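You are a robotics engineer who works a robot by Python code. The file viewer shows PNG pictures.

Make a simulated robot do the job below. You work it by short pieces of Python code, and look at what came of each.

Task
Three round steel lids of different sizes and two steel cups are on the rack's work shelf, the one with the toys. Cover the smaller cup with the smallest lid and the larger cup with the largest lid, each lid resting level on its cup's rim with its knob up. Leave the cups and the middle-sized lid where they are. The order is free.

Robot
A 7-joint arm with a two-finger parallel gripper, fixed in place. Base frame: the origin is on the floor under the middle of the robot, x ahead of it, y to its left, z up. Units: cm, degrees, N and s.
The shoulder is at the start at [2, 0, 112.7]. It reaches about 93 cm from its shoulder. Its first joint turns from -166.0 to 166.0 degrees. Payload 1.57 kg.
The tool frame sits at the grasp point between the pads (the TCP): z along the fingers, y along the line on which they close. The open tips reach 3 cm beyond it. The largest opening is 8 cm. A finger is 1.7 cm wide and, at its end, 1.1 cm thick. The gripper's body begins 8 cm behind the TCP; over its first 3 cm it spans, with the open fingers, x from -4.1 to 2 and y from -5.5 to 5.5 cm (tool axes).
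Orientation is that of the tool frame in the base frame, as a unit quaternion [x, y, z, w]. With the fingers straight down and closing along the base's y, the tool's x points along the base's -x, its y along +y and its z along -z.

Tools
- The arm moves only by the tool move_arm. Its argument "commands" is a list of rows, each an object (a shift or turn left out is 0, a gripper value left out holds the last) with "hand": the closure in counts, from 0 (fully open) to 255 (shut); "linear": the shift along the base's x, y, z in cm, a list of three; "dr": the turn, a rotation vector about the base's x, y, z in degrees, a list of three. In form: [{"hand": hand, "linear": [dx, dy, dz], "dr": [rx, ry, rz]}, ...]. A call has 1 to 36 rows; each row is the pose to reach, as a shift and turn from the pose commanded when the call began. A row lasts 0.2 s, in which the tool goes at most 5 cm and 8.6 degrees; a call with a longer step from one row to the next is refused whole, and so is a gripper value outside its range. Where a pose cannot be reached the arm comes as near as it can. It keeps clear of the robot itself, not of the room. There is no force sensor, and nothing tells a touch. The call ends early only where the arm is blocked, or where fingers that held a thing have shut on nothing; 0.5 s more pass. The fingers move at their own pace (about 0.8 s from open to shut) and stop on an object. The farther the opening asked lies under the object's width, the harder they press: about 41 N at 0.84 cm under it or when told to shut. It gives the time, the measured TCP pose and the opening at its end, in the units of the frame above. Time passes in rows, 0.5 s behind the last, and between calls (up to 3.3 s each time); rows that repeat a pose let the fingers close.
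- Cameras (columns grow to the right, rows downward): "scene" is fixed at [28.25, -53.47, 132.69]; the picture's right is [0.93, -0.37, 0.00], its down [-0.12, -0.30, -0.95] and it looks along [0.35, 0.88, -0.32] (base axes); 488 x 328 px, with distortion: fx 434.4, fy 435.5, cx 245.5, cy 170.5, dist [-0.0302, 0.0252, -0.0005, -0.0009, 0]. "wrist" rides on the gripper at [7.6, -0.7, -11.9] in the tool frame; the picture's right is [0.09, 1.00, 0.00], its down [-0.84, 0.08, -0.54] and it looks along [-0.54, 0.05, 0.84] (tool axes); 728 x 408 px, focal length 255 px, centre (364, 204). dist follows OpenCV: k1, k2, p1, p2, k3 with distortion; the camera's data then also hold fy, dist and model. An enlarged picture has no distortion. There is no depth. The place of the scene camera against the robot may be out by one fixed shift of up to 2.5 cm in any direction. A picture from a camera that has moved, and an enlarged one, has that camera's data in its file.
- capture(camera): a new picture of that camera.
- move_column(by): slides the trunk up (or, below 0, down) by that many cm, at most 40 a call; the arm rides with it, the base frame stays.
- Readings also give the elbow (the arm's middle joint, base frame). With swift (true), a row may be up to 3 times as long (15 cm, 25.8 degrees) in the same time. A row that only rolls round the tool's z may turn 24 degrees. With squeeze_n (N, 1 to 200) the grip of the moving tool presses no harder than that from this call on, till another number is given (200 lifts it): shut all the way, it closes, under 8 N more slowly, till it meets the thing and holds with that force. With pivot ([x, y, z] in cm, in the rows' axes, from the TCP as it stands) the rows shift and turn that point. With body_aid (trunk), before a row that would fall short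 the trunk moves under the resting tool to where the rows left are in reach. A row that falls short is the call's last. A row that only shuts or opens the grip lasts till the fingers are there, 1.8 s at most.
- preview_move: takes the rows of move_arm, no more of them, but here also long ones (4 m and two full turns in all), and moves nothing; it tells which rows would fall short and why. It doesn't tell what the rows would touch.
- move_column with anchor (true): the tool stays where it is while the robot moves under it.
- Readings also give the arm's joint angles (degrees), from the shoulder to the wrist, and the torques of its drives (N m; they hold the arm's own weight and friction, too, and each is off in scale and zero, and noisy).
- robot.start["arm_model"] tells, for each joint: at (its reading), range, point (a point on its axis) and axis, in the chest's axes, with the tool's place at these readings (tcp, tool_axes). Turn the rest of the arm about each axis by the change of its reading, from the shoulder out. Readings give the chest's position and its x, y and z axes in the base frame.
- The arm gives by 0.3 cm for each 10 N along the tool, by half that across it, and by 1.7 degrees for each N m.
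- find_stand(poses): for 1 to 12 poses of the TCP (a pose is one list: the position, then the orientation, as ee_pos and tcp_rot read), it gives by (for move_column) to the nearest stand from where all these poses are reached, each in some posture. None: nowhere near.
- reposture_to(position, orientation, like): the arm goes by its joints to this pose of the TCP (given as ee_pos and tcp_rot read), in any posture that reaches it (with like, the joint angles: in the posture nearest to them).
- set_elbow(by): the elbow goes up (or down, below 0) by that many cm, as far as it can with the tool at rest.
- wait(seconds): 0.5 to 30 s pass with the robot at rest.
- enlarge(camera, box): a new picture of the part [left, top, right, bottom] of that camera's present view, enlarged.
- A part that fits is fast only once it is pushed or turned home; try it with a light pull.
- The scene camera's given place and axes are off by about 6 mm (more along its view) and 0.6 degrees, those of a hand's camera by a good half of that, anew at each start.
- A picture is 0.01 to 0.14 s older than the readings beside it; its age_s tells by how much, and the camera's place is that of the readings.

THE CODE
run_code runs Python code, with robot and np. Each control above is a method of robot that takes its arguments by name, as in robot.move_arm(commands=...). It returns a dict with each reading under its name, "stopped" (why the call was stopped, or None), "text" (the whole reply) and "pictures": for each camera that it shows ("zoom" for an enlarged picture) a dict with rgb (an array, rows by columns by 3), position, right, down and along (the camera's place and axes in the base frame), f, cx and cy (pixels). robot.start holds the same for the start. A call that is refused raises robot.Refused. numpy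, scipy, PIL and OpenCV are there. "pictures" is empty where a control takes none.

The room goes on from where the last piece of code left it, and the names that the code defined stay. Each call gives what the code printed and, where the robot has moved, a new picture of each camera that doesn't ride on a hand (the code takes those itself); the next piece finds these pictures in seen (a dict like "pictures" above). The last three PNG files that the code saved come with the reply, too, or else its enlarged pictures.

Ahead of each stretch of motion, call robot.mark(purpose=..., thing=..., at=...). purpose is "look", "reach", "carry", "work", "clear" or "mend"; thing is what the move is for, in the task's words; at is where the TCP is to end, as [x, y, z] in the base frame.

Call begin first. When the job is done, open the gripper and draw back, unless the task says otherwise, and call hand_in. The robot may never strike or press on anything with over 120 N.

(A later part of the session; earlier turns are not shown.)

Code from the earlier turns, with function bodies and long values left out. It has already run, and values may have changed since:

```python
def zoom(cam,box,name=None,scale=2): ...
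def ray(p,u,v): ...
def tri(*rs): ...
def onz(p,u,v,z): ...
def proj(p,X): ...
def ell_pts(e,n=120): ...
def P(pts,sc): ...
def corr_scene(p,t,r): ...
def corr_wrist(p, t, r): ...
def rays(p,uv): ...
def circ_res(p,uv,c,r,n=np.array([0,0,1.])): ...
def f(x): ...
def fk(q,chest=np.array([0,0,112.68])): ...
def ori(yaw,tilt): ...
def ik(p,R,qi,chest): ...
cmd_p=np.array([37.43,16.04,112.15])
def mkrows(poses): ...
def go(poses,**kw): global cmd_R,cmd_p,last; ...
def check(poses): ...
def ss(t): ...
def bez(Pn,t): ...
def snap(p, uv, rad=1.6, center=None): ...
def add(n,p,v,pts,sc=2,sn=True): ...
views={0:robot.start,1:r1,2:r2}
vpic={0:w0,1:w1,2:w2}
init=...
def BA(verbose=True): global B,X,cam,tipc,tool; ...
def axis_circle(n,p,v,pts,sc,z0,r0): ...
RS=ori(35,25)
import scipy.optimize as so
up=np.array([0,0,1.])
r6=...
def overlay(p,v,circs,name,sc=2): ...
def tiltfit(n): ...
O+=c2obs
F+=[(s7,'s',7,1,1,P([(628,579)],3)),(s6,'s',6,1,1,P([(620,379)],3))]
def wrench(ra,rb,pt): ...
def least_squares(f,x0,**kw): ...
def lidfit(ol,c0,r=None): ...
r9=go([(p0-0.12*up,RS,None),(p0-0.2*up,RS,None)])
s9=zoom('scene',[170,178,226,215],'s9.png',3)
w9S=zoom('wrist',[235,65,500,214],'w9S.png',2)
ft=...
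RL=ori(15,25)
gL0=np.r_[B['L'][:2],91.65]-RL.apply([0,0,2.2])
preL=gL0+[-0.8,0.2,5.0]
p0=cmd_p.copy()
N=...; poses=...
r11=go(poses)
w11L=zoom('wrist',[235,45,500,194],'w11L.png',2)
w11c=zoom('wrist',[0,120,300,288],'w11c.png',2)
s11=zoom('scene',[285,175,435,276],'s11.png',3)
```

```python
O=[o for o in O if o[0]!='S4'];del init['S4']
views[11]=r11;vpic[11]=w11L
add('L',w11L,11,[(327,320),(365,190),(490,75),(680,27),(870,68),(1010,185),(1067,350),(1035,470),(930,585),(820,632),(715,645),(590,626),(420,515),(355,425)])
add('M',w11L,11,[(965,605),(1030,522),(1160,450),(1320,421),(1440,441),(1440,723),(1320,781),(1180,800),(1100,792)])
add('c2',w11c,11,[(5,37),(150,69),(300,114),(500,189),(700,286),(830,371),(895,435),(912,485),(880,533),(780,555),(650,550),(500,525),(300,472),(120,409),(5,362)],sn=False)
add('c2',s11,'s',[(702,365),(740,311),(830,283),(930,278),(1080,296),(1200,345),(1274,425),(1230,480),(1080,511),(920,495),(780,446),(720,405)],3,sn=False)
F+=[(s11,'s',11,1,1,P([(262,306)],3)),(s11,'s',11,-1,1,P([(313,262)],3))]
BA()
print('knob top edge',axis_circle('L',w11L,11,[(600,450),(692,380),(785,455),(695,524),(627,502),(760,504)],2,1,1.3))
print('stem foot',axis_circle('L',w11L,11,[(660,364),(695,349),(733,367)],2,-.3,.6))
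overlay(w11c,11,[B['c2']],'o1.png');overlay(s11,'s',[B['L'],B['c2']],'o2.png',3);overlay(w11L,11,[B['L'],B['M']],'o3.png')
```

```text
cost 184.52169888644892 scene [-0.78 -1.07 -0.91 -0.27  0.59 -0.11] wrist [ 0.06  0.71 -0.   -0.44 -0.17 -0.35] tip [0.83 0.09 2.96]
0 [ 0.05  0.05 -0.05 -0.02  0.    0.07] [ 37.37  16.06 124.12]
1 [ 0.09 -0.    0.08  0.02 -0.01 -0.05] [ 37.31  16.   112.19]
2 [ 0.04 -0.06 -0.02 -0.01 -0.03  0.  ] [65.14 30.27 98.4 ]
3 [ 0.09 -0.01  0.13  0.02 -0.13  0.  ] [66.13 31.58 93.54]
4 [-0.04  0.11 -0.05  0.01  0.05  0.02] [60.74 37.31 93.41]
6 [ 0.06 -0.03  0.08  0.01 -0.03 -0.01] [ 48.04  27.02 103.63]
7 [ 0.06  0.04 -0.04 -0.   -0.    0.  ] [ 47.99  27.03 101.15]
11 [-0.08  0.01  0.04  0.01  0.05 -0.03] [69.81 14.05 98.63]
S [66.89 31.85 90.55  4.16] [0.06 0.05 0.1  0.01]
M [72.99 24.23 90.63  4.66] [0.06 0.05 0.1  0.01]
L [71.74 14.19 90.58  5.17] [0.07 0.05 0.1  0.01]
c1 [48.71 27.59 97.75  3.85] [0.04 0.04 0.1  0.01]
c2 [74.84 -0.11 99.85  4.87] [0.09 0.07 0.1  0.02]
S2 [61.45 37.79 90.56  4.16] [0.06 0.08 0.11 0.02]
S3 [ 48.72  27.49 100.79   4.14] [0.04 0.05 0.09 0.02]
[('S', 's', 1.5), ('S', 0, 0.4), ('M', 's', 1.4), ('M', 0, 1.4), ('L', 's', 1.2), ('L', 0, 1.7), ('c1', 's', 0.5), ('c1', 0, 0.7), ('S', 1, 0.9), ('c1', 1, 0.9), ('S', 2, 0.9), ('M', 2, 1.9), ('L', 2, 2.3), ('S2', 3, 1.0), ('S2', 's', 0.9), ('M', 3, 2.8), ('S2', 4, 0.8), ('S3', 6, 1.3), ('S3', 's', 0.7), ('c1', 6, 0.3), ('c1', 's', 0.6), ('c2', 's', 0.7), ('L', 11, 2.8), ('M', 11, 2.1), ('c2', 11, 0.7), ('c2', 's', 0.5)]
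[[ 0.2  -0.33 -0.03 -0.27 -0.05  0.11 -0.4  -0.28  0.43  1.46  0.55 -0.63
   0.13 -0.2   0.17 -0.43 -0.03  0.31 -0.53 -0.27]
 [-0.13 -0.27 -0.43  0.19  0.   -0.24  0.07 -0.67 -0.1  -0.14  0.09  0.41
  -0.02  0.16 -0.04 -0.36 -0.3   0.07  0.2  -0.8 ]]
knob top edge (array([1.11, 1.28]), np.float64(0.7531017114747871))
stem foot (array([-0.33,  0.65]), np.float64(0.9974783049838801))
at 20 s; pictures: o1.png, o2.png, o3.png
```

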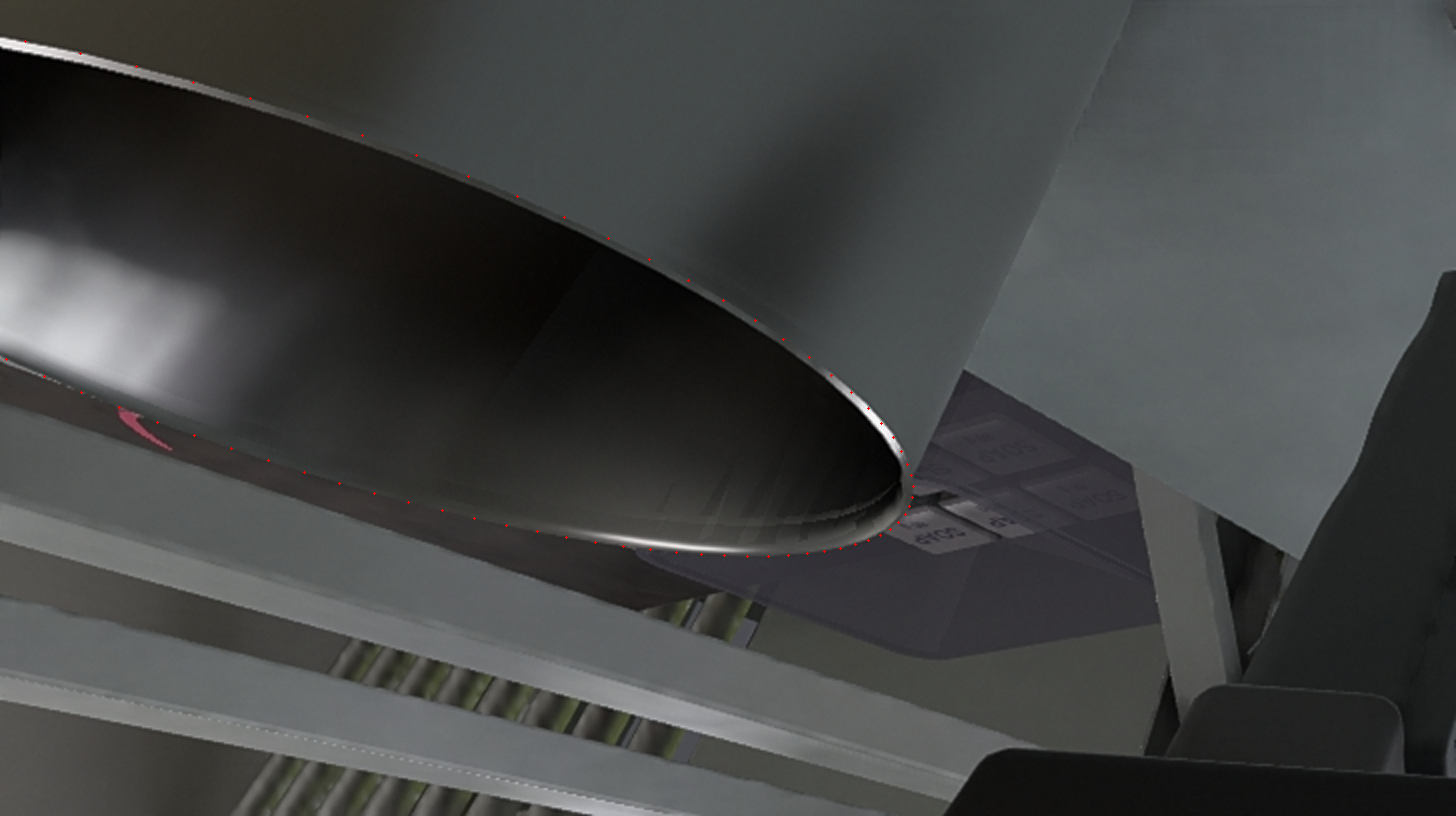

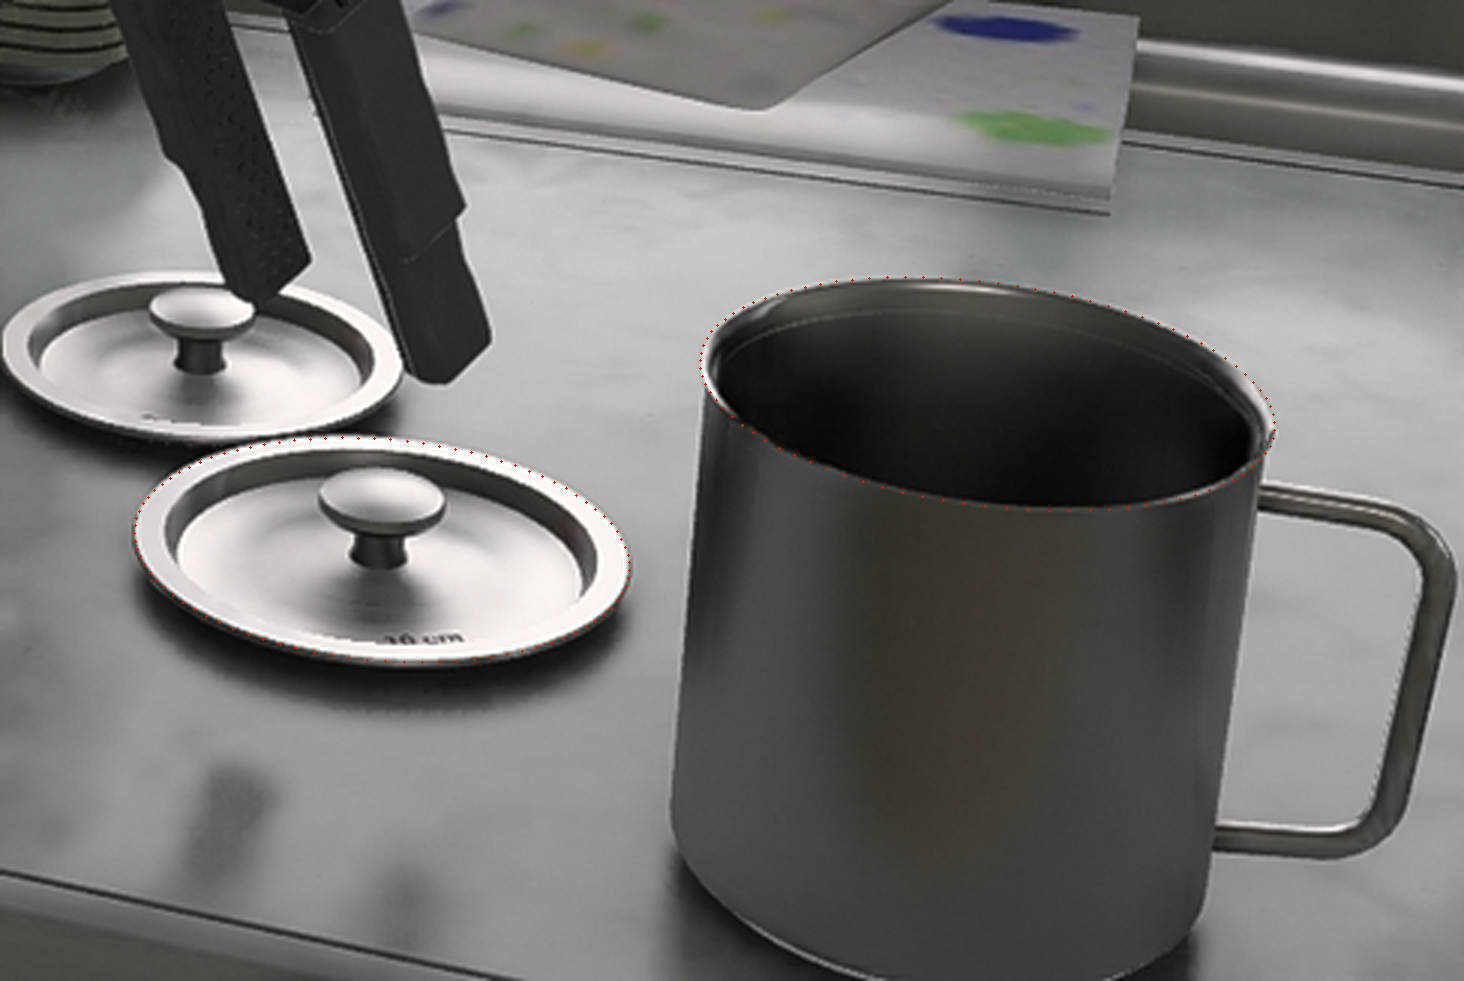

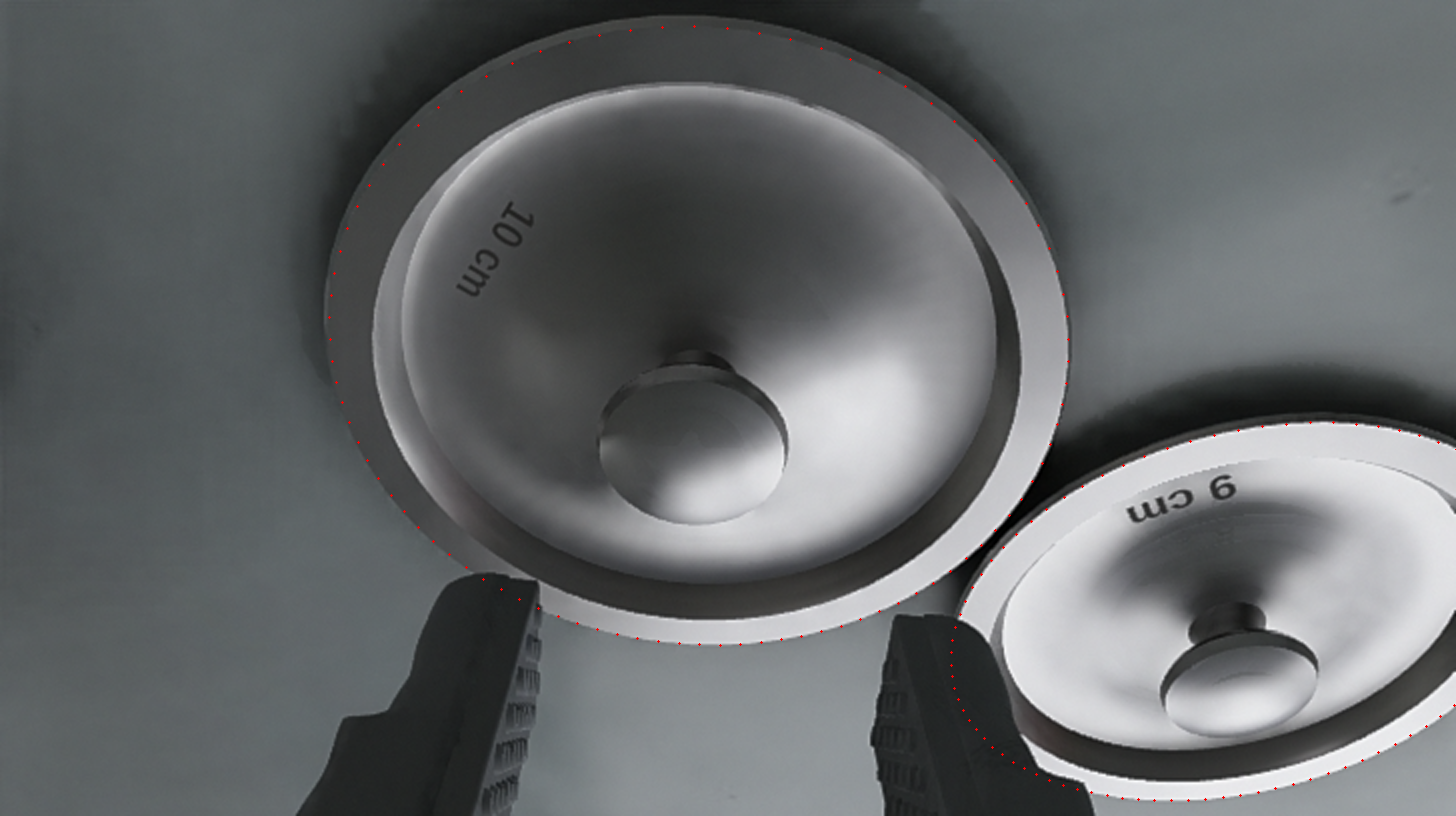

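```python
knob=np.r_[B['L'][:2],91.58]
gL=cmd_p+(knob-RL.apply([0,0,2.2])-tool(11)[0]);print(gL)
p0=cmd_p.copy();N=6
robot.mark(purpose='reach',thing='largest lid',at=[float(v) for v in gL])
r12=go([(bez([p0,[gL[0],gL[1],p0[2]-2],gL],ss(i/N)),RL,None) for i in range(1,N+1)])
w12=zoom('wrist',[235,65,500,214],'w12.png',2)
s12=zoom('scene',[280,195,370,255],'s12.png',3)
hov=cmd_p+np.r_[B['c2'][:2]-B['L'][:2],11.7]
p0=cmd_p.copy();N=14
posesL=[(bez([p0,p0+7*up,p0+(hov-p0)*[.05,.05,0]+13.5*up,hov+(p0-hov)*[.3,.3,0]+1.5*up,hov],ss(i/N)),RL,None) for i in range(1,N+1)]
check(posesL);print(robot.preview_move(commands=mkrows(posesL))['text'])
for p,_,_ in posesL:
    c=B['L'][:3]+p-p0;print(round(np.linalg.norm(c[:2]-B['c2'][:2])-10.05,1),round(c[2]-0.8-99.9,1))
```

```text
[70.99 14.07 93.59]
time: 21.5
ee_pos: [70.79, 14.13, 93.39]
tcp_rot: [-0.129, 0.968, 0.028, 0.213]
opening: 3.94
joint angles: [-11.9, 45.5, -1.7, 66.5, 4.4, 43.2, -6.8]
joint torques: [-0.01, -17.91, -0.04, -6.79, -0.04, -0.67, 0.05]
elbow: [29.54, 6.18, 123.5]
joints allow a turn about the tool's z of: [200.0, -190.0]
trunk travel left (down, up): [-18.7, 29.3]
chest position: [0.06, -0.04, 100.71]
chest axes: [[1.0, 0.0, 0.0], [0.0, 1.0, 0.0], [0.0, 0.0, 1.0]]
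stopped None cmd [70.99 14.07 93.59] rot err [-0.09  0.17  0.17]
[70.99 14.06 93.99] step 0.4 0.0 tip [72.22 14.39 91.28] cam [ 58.6   10.02 102.27] beam 14.3
[71.   14.05 95.12] step 1.1 0.0 tip [72.22 14.37 92.41] cam [ 58.6  10.  103.4] beam 13.7
[71.02 13.96 96.81] step 1.7 0.0 tip [72.24 14.29 94.09] cam [ 58.62   9.91 105.09] beam 12.8
[71.07 13.68 98.84] step 2.0 0.0 tip [72.3  14.01 96.12] cam [ 58.68   9.64 107.12] beam 11.7
[ 71.21  13.08 100.96] step 2.2 0.0 tip [72.43 13.4  98.24] cam [ 58.81   9.03 109.23] beam 10.5
[ 71.44  12.   102.89] step 2.2 0.0 tip [ 72.67  12.33 100.17] cam [ 59.05   7.95 111.17] beam 9.4
[ 71.79  10.4  104.43] step 2.2 0.0 tip [ 73.01  10.73 101.71] cam [ 59.4    6.36 112.7 ] beam 8.4
[ 72.23   8.37 105.45] step 2.3 0.0 tip [ 73.45   8.7  102.73] cam [ 59.84   4.33 113.73] beam 7.8
[ 72.71   6.13 105.95] step 2.4 0.0 tip [ 73.94   6.46 103.24] cam [ 60.32   2.08 114.23] beam 7.6
[ 73.18   3.96 106.04] step 2.2 0.0 tip [ 74.41   4.29 103.32] cam [ 60.79  -0.09 114.31] beam 7.6
[ 73.58   2.12 105.86] step 1.9 0.0 tip [ 74.81   2.45 103.14] cam [ 61.19  -1.92 114.13] beam 7.8
[ 73.87   0.8  105.59] step 1.4 0.0 tip [ 75.09   1.13 102.87] cam [ 61.48  -3.25 113.87] beam 8.1
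[ 74.04   0.02 105.37] step 0.8 0.0 tip [ 75.26   0.35 102.65] cam [ 61.65  -4.02 113.65] beam 8.3
[ 74.09  -0.23 105.29] step 0.3 0.0 tip [ 75.32   0.09 102.57] cam [ 61.7   -4.28 113.56] beam 8.4
every row is in reach
4.6 -9.7
4.6 -8.6
4.5 -6.9
4.2 -4.9
3.6 -2.7
2.5 -0.8
0.8 0.7
-1.2 1.8
-3.5 2.3
-5.8 2.3
-7.6 2.2
-9.0 1.9
-9.8 1.7
-10.0 1.6
at 22 s; pictures: scene, w12.png, s12.png
```

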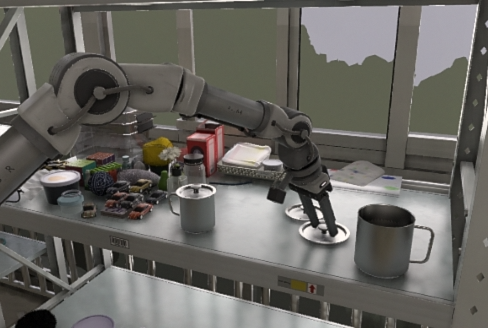

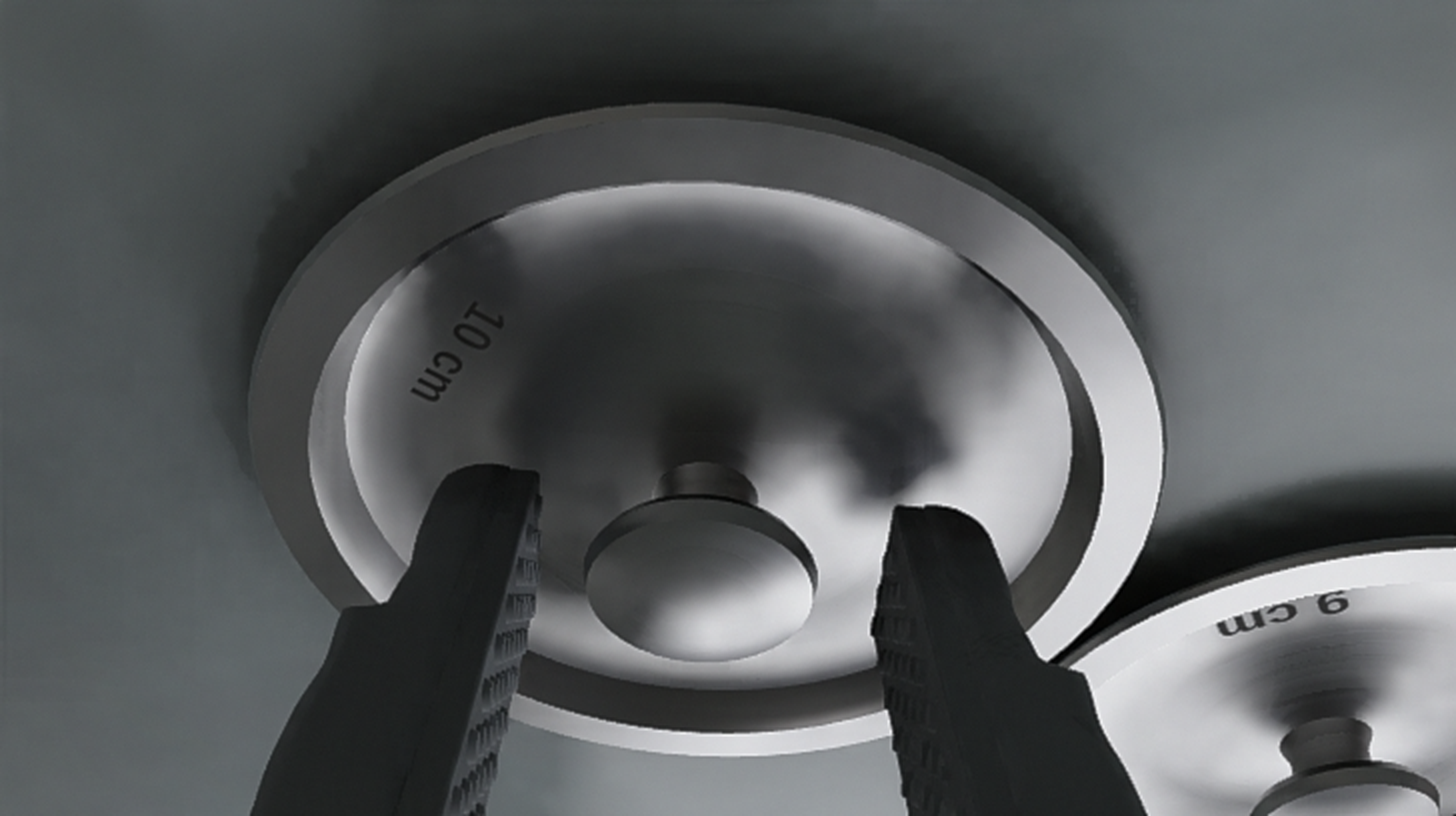

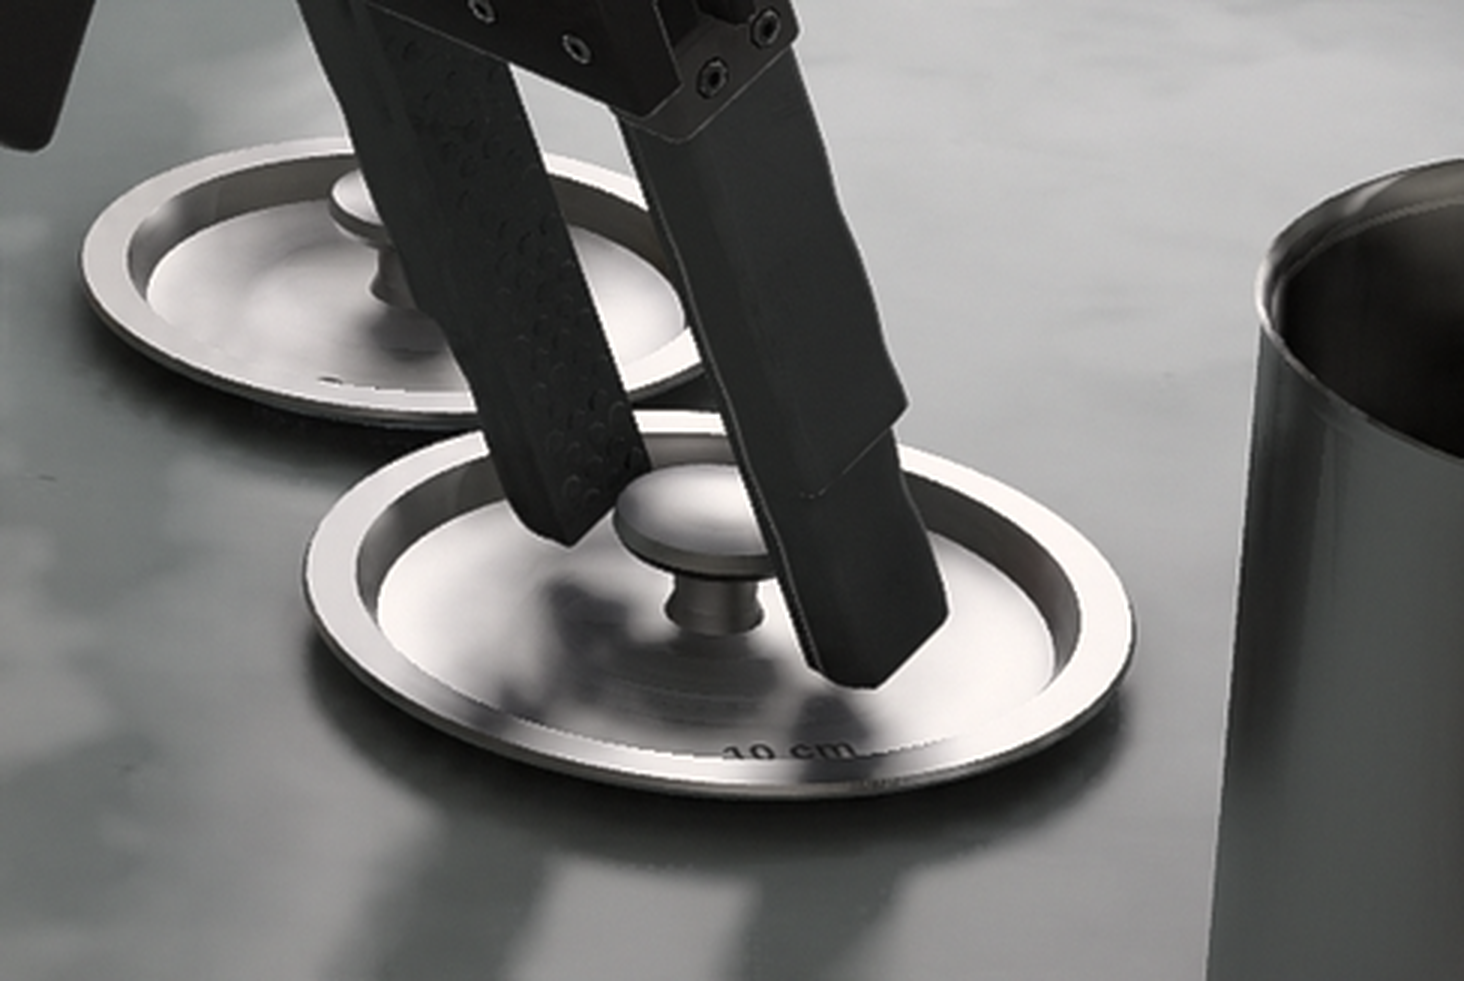

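```python
robot.mark(purpose='reach',thing='largest lid',at=[float(v) for v in gL])
r13=go([(cmd_p,RL,255)],squeeze_n=22)
if 2.1<r13['opening']<2.9:
    p0=cmd_p.copy();N=14;hov=p0+np.r_[B['c2'][:2]-B['L'][:2]+[0,-0.1],11.5]
    posesL=[(bez([p0,p0+6*up,p0+11.5*up,p0+(hov-p0)*[.1,.1,0]+13.8*up,hov+(p0-hov)*[.15,.15,0]+1.8*up,hov],ss(i/N)),RL,None) for i in range(1,N+1)]
    print([(round(np.linalg.norm((B['L'][:3]+p-p0)[:2]-B['c2'][:2])-10.05,1).item(),round((B['L'][:3]+p-p0)[2]-100.7,1).item()) for p,_,_ in posesL])
    robot.mark(purpose='carry',thing='largest lid',at=[float(v) for v in hov-1.9*up])
    r14=go(posesL)
    w14=zoom('wrist',[215,55,520,226],'w14.png',2)
    s14=zoom('scene',[335,172,440,242],'s14.png',3)
```

```text
time: 22.7
ee_pos: [70.78, 14.14, 93.41]
tcp_rot: [-0.129, 0.968, 0.028, 0.213]
opening: 2.52
joint angles: [-11.9, 45.5, -1.7, 66.6, 4.4, 43.2, -6.7]
joint torques: [0.06, -17.46, -0.01, -7.0, -0.03, -0.57, 0.08]
elbow: [29.54, 6.18, 123.5]
joints allow a turn about the tool's z of: [200.0, -190.0]
trunk travel left (down, up): [-18.7, 29.3]
chest position: [0.06, -0.04, 100.71]
chest axes: [[1.0, 0.0, 0.0], [0.0, 1.0, 0.0], [0.0, 0.0, 1.0]]
stopped None cmd [70.99 14.07 93.59] rot err [-0.09  0.17  0.17]
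[(4.6, -9.7), (4.6, -8.5), (4.6, -6.7), (4.4, -4.6), (4.0, -2.4), (3.2, -0.4), (1.7, 1.2), (-0.5, 2.1), (-3.1, 2.6), (-5.7, 2.6), (-7.9, 2.2), (-9.3, 1.8), (-10.0, 1.5), (-10.0, 1.4)]
time: 25.9
ee_pos: [74.13, -0.32, 104.89]
tcp_rot: [-0.129, 0.968, 0.028, 0.213]
opening: 2.52
joint angles: [2.8, 47.7, 0.6, 43.1, 7.7, 65.6, -19.4]
joint torques: [0.13, -18.02, 0.29, -7.42, 0.1, -0.6, 0.04]
elbow: [30.54, -1.52, 122.47]
joints allow a turn about the tool's z of: [200.0, -160.0]
trunk travel left (down, up): [-18.7, 29.3]
chest position: [0.07, -0.04, 100.71]
chest axes: [[1.0, 0.0, -0.0001], [0.0, 1.0, 0.0001], [0.0001, -0.0001, 1.0]]
stopped None cmd [ 74.09  -0.33 105.09] rot err [-0.09  0.17  0.17]
at 26 s; pictures: scene, w14.png, s14.png
```

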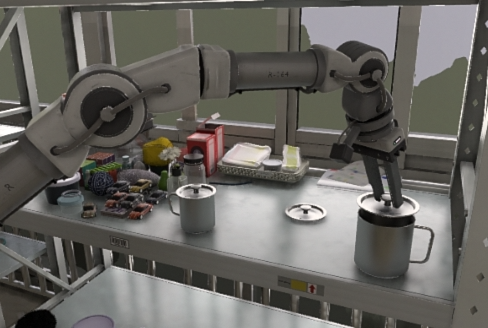

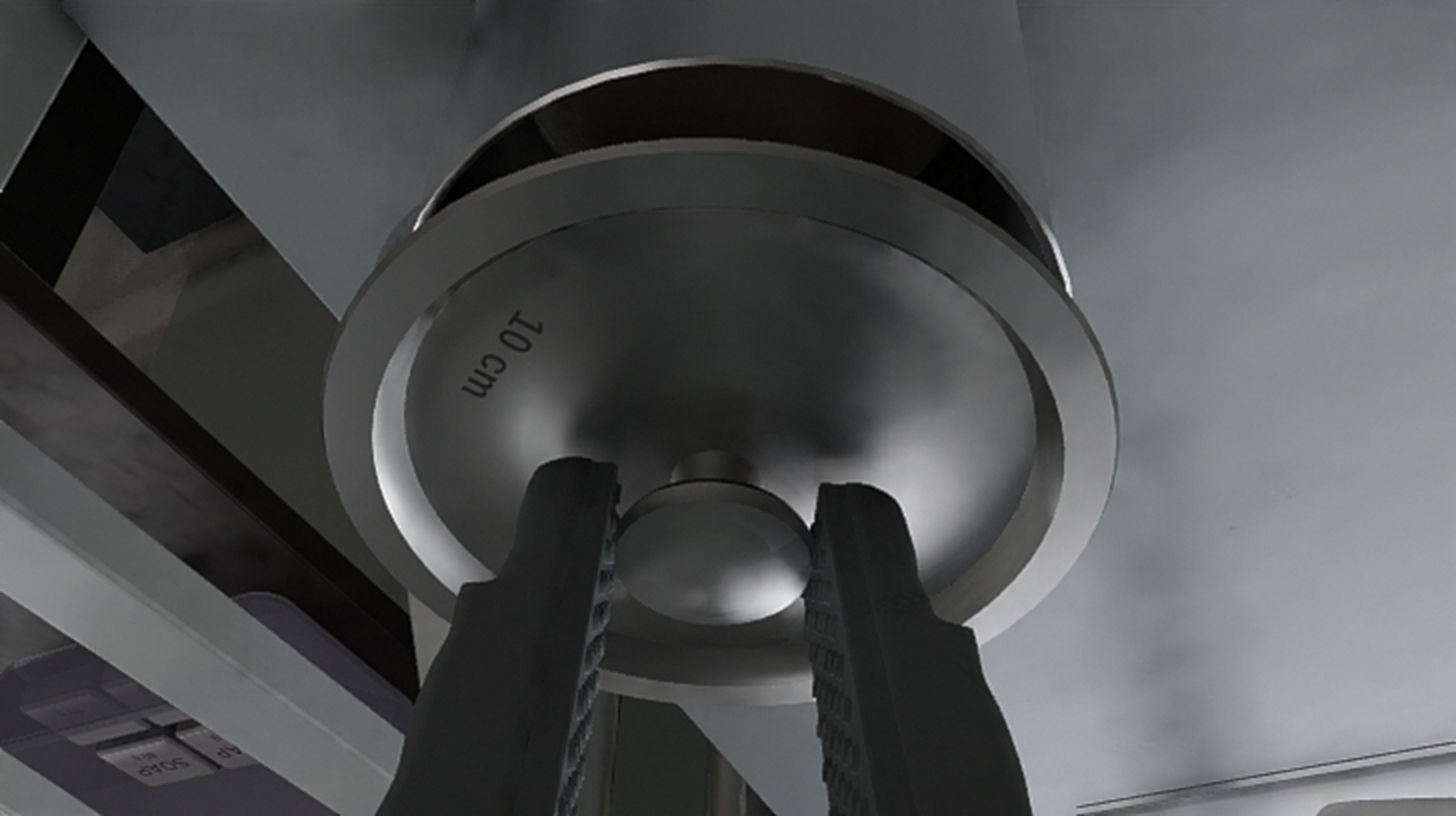

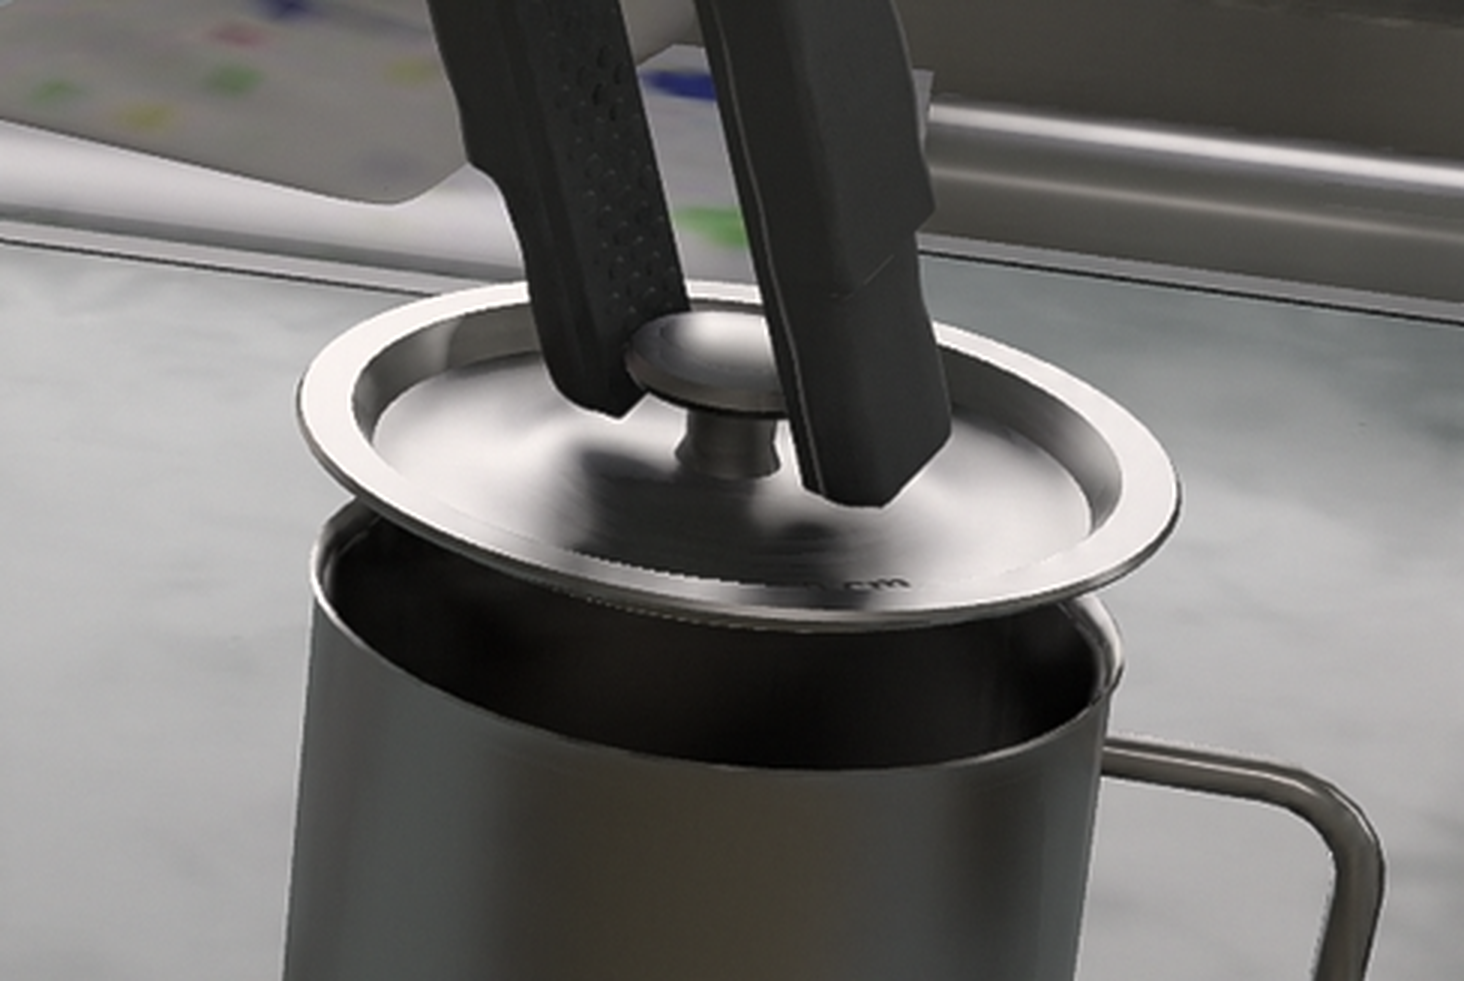

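```python
for n in B: init[n]=list(B[n])
views[14]=r14;vpic[14]=w14;init['L2']=[74.9,-0.2,102.1,5.17]
wpts=[(326,415),(360,305),(440,225),(560,171),(710,152),(860,176),(980,235),(1075,322),(1115,440),(1090,540),(1040,602),(985,642),(790,703),(720,705),(620,695),(420,598),(360,535),(333,470)]
spts=[(300,405),(340,338),(430,297),(520,282),(720,283),(950,328),(1080,385),(1150,440),(1177,495),(1130,562),(1020,599),(850,611),(650,590),(480,540),(360,480)]
add('L2',w14,14,wpts);add('L2',s14,'s',spts,3)
add('c2',w14,14,[(416,222),(450,173),(510,118),(600,75),(720,57),(840,72),(940,117),(1010,180),(1055,243),(1070,285)],sn=False)
add('c2',s14,'s',[(310,570),(325,527),(350,502),(1100,603),(1126,660),(1095,712),(1000,758),(830,772),(620,752),(450,699),(345,635)],3,sn=False)
F+=[(s14,'s',14,1,1,P([(622,418)],3))]
BA()
print(B['c2']-B['L2'],tiltfit('L2'),tiltfit('c2'))
print(lidfit([(w14,14,wpts,2)],B['L2'],B['L'][3]))
def tang(p,v,c,pts,sc):
    q=cam(p,v);out=[]
    for uv in pts:
        o,d=ray(q,*P([uv],sc)[0]);d2=d[:2]/np.linalg.norm(d[:2]);cc=c[:2]-o[:2];out.append(round(float(d2[0]*cc[1]-d2[1]*cc[0]),3))
    return out
print(tang(w14,14,B['c2'],[(474,5),(450,105),(1017,5),(1035,120),(1049,210)],2),tang(s14,'s',B['c2'],[(308,650),(283,970),(1107,720),(1076,970)],3))
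overlay(w14,14,[B['L2'],B['c2']],'o1.png');overlay(s14,'s',[B['L2'],B['c2']],'o2.png',3)
```

```text
cost 199.8609821356643 scene [-0.73 -0.96 -0.92 -0.29  0.61 -0.1 ] wrist [ 0.05  0.72  0.   -0.41 -0.12 -0.37] tip [0.82 0.09 2.94]
0 [ 0.07  0.05 -0.07 -0.03 -0.01  0.08] [ 37.39  16.05 124.11]
1 [ 0.11 -0.    0.07  0.02 -0.01 -0.05] [ 37.33  16.   112.18]
2 [ 0.03 -0.05 -0.03  0.   -0.03 -0.  ] [65.13 30.29 98.4 ]
3 [ 0.08  0.    0.13  0.02 -0.13  0.01] [66.11 31.59 93.53]
4 [-0.04  0.11 -0.06  0.01  0.05  0.02] [60.73 37.31 93.41]
6 [ 0.06 -0.02  0.08  0.01 -0.03 -0.01] [ 48.05  27.02 103.62]
7 [ 0.06  0.04 -0.04 -0.   -0.   -0.  ] [ 47.99  27.03 101.15]
11 [-0.07  0.03  0.02  0.04  0.07 -0.01] [69.82 14.08 98.61]
14 [ 0.03 -0.04  0.04 -0.03 -0.01 -0.01] [ 73.96  -0.41 104.97]
S [66.87 31.87 90.56  4.16] [0.06 0.05 0.1  0.01]
M [72.97 24.26 90.64  4.65] [0.06 0.05 0.1  0.01]
L [71.73 14.23 90.59  5.16] [0.06 0.05 0.1  0.01]
c1 [48.71 27.6  97.76  3.85] [0.04 0.04 0.1  0.01]
c2 [74.86 -0.04 99.82  4.85] [0.07 0.05 0.09 0.01]
S2 [61.44 37.78 90.58  4.15] [0.06 0.08 0.11 0.02]
S3 [ 48.72  27.5  100.8    4.13] [0.04 0.05 0.09 0.01]
L2 [ 74.79  -0.17 102.14   5.14] [0.07 0.06 0.1  0.02]
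[('S', 's', 1.5), ('S', 0, 0.3), ('M', 's', 1.4), ('M', 0, 1.4), ('L', 's', 1.2), ('L', 0, 1.8), ('c1', 's', 0.5), ('c1', 0, 0.7), ('S', 1, 0.9), ('c1', 1, 0.9), ('S', 2, 0.8), ('M', 2, 1.9), ('L', 2, 2.3), ('S2', 3, 1.0), ('S2', 's', 0.9), ('M', 3, 2.9), ('S2', 4, 0.7), ('S3', 6, 1.3), ('S3', 's', 0.7), ('c1', 6, 0.3), ('c1', 's', 0.6), ('c2', 's', 0.5), ('L', 11, 2.9), ('M', 11, 2.1), ('c2', 11, 0.8), ('c2', 's', 0.4), ('L2', 14, 0.7), ('L2', 's', 0.2), ('c2', 14, 1.0), ('c2', 's', 0.7)]
[[ 0.15 -0.37 -0.11 -0.3  -0.05  0.02 -0.34 -0.26  0.43  1.51  0.54 -0.54
   0.16 -0.21  0.19 -0.52 -0.04  0.35 -0.32 -0.11 -0.82]
 [-0.13 -0.19 -0.52  0.16  0.03 -0.17 -0.01 -0.69 -0.18 -0.21  0.03  0.41
   0.04  0.13 -0.01 -0.31 -0.3   0.03  0.26 -0.69  0.45]]
[ 0.07  0.13 -2.32 -0.29] [ 74.79  -0.18 102.15   0.08  -0.09   5.13] [74.86 -0.04 99.82 -0.12  0.21  4.84]
(array([ 74.85,  -0.16, 102.09,   0.17,  -0.19,   5.14]), np.float64(0.6480265646712551))
[4.764, 4.722, -4.757, -4.743, -4.733] [-4.77, -4.745, 4.744, 4.771]
at 26 s; pictures: o1.png, o2.png
```

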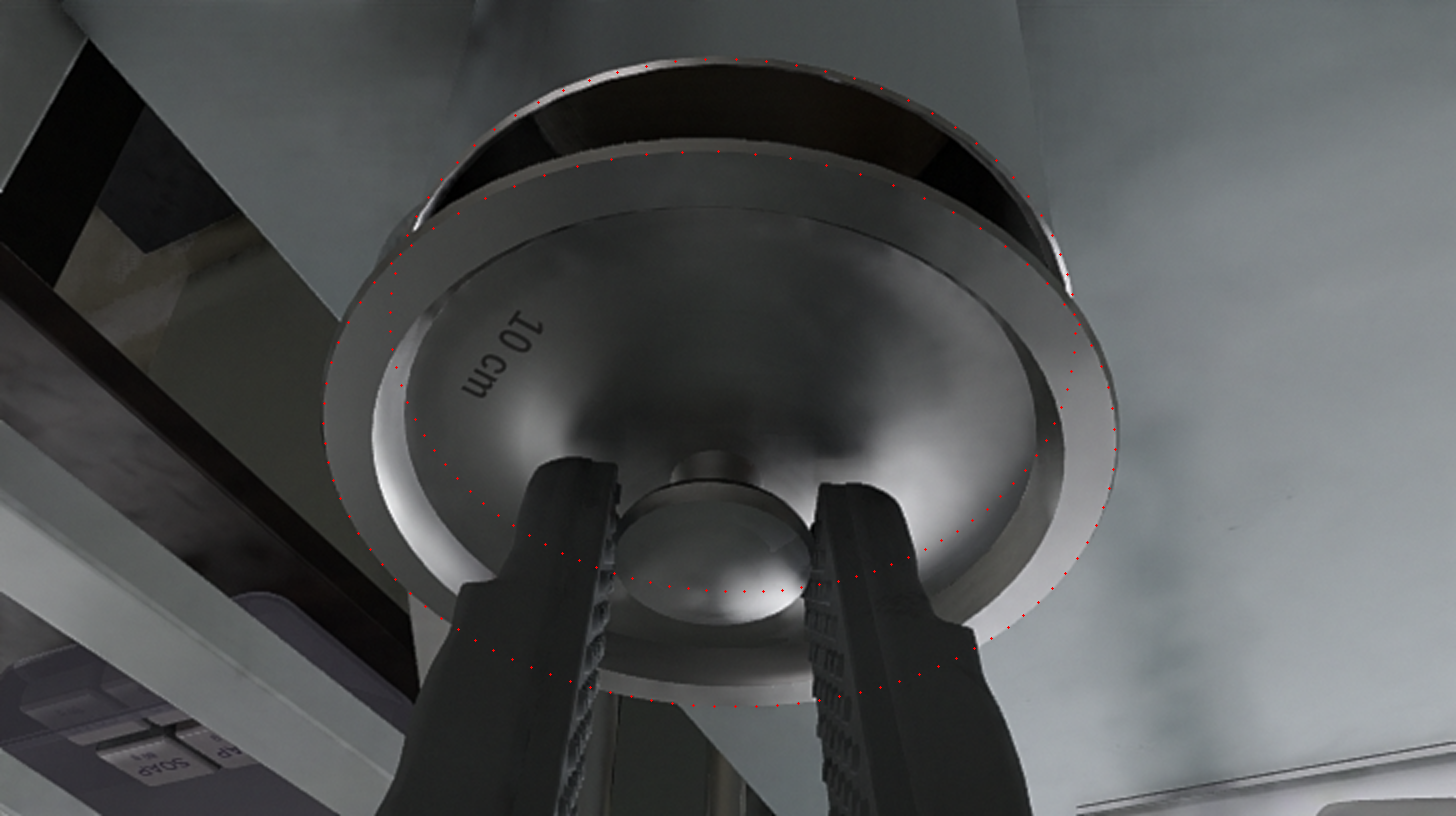

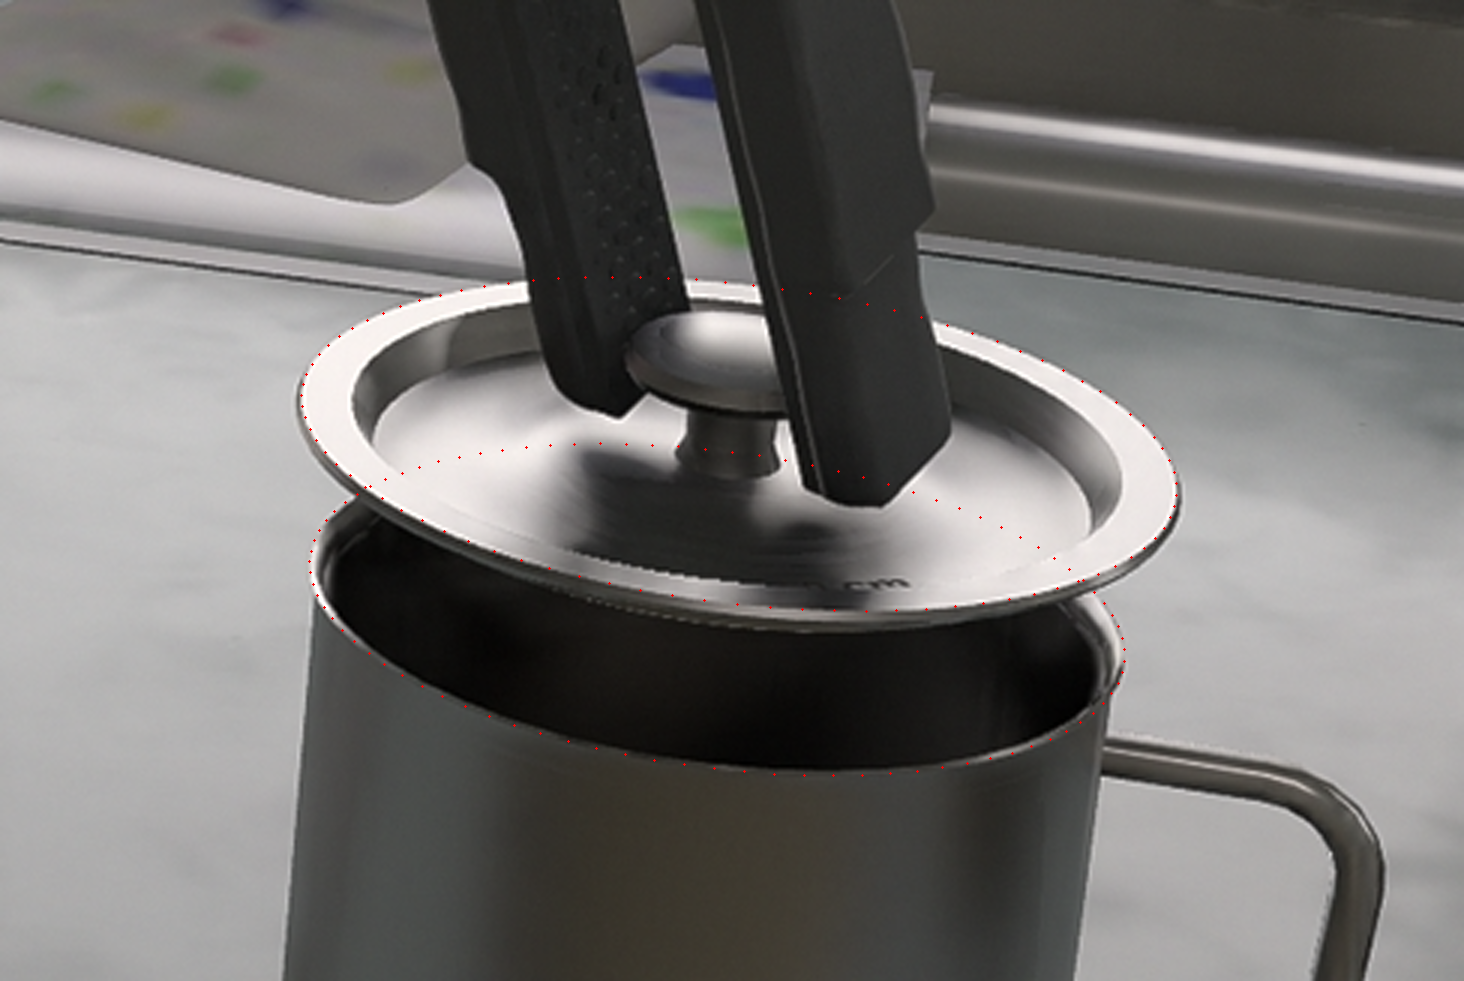

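```python
p0=cmd_p.copy();tgt=p0+[0.07,0.17,-1.4];N=4
robot.mark(purpose='carry',thing='largest lid',at=[float(v) for v in tgt-0.65*up])
r15=go([(bez([p0,[tgt[0],tgt[1],p0[2]-.6],tgt],ss(i/N)),RL,None) for i in range(1,N+1)])
w15=zoom('wrist',[215,55,520,226],'w15.png',2)
s15=zoom('scene',[335,172,440,242],'s15.png',3)
```

```text
time: 27.0
ee_pos: [74.07, -0.3, 103.53]
tcp_rot: [-0.129, 0.968, 0.028, 0.215]
opening: 2.52
joint angles: [2.8, 47.6, 0.7, 45.6, 7.7, 63.1, -19.7]
joint torques: [0.2, -18.53, 0.46, -7.23, 0.12, -0.58, 0.05]
elbow: [31.15, -1.3, 122.68]
joints allow a turn about the tool's z of: [200.0, -160.0]
trunk travel left (down, up): [-18.7, 29.3]
chest position: [0.06, -0.04, 100.71]
chest axes: [[1.0, 0.0, 0.0], [0.0, 1.0, 0.0001], [0.0, -0.0001, 1.0]]
stopped None cmd [ 74.16  -0.16 103.69] rot err [-0.06 -0.05  0.17]
at 27 s; pictures: scene, w15.png, s15.png
```

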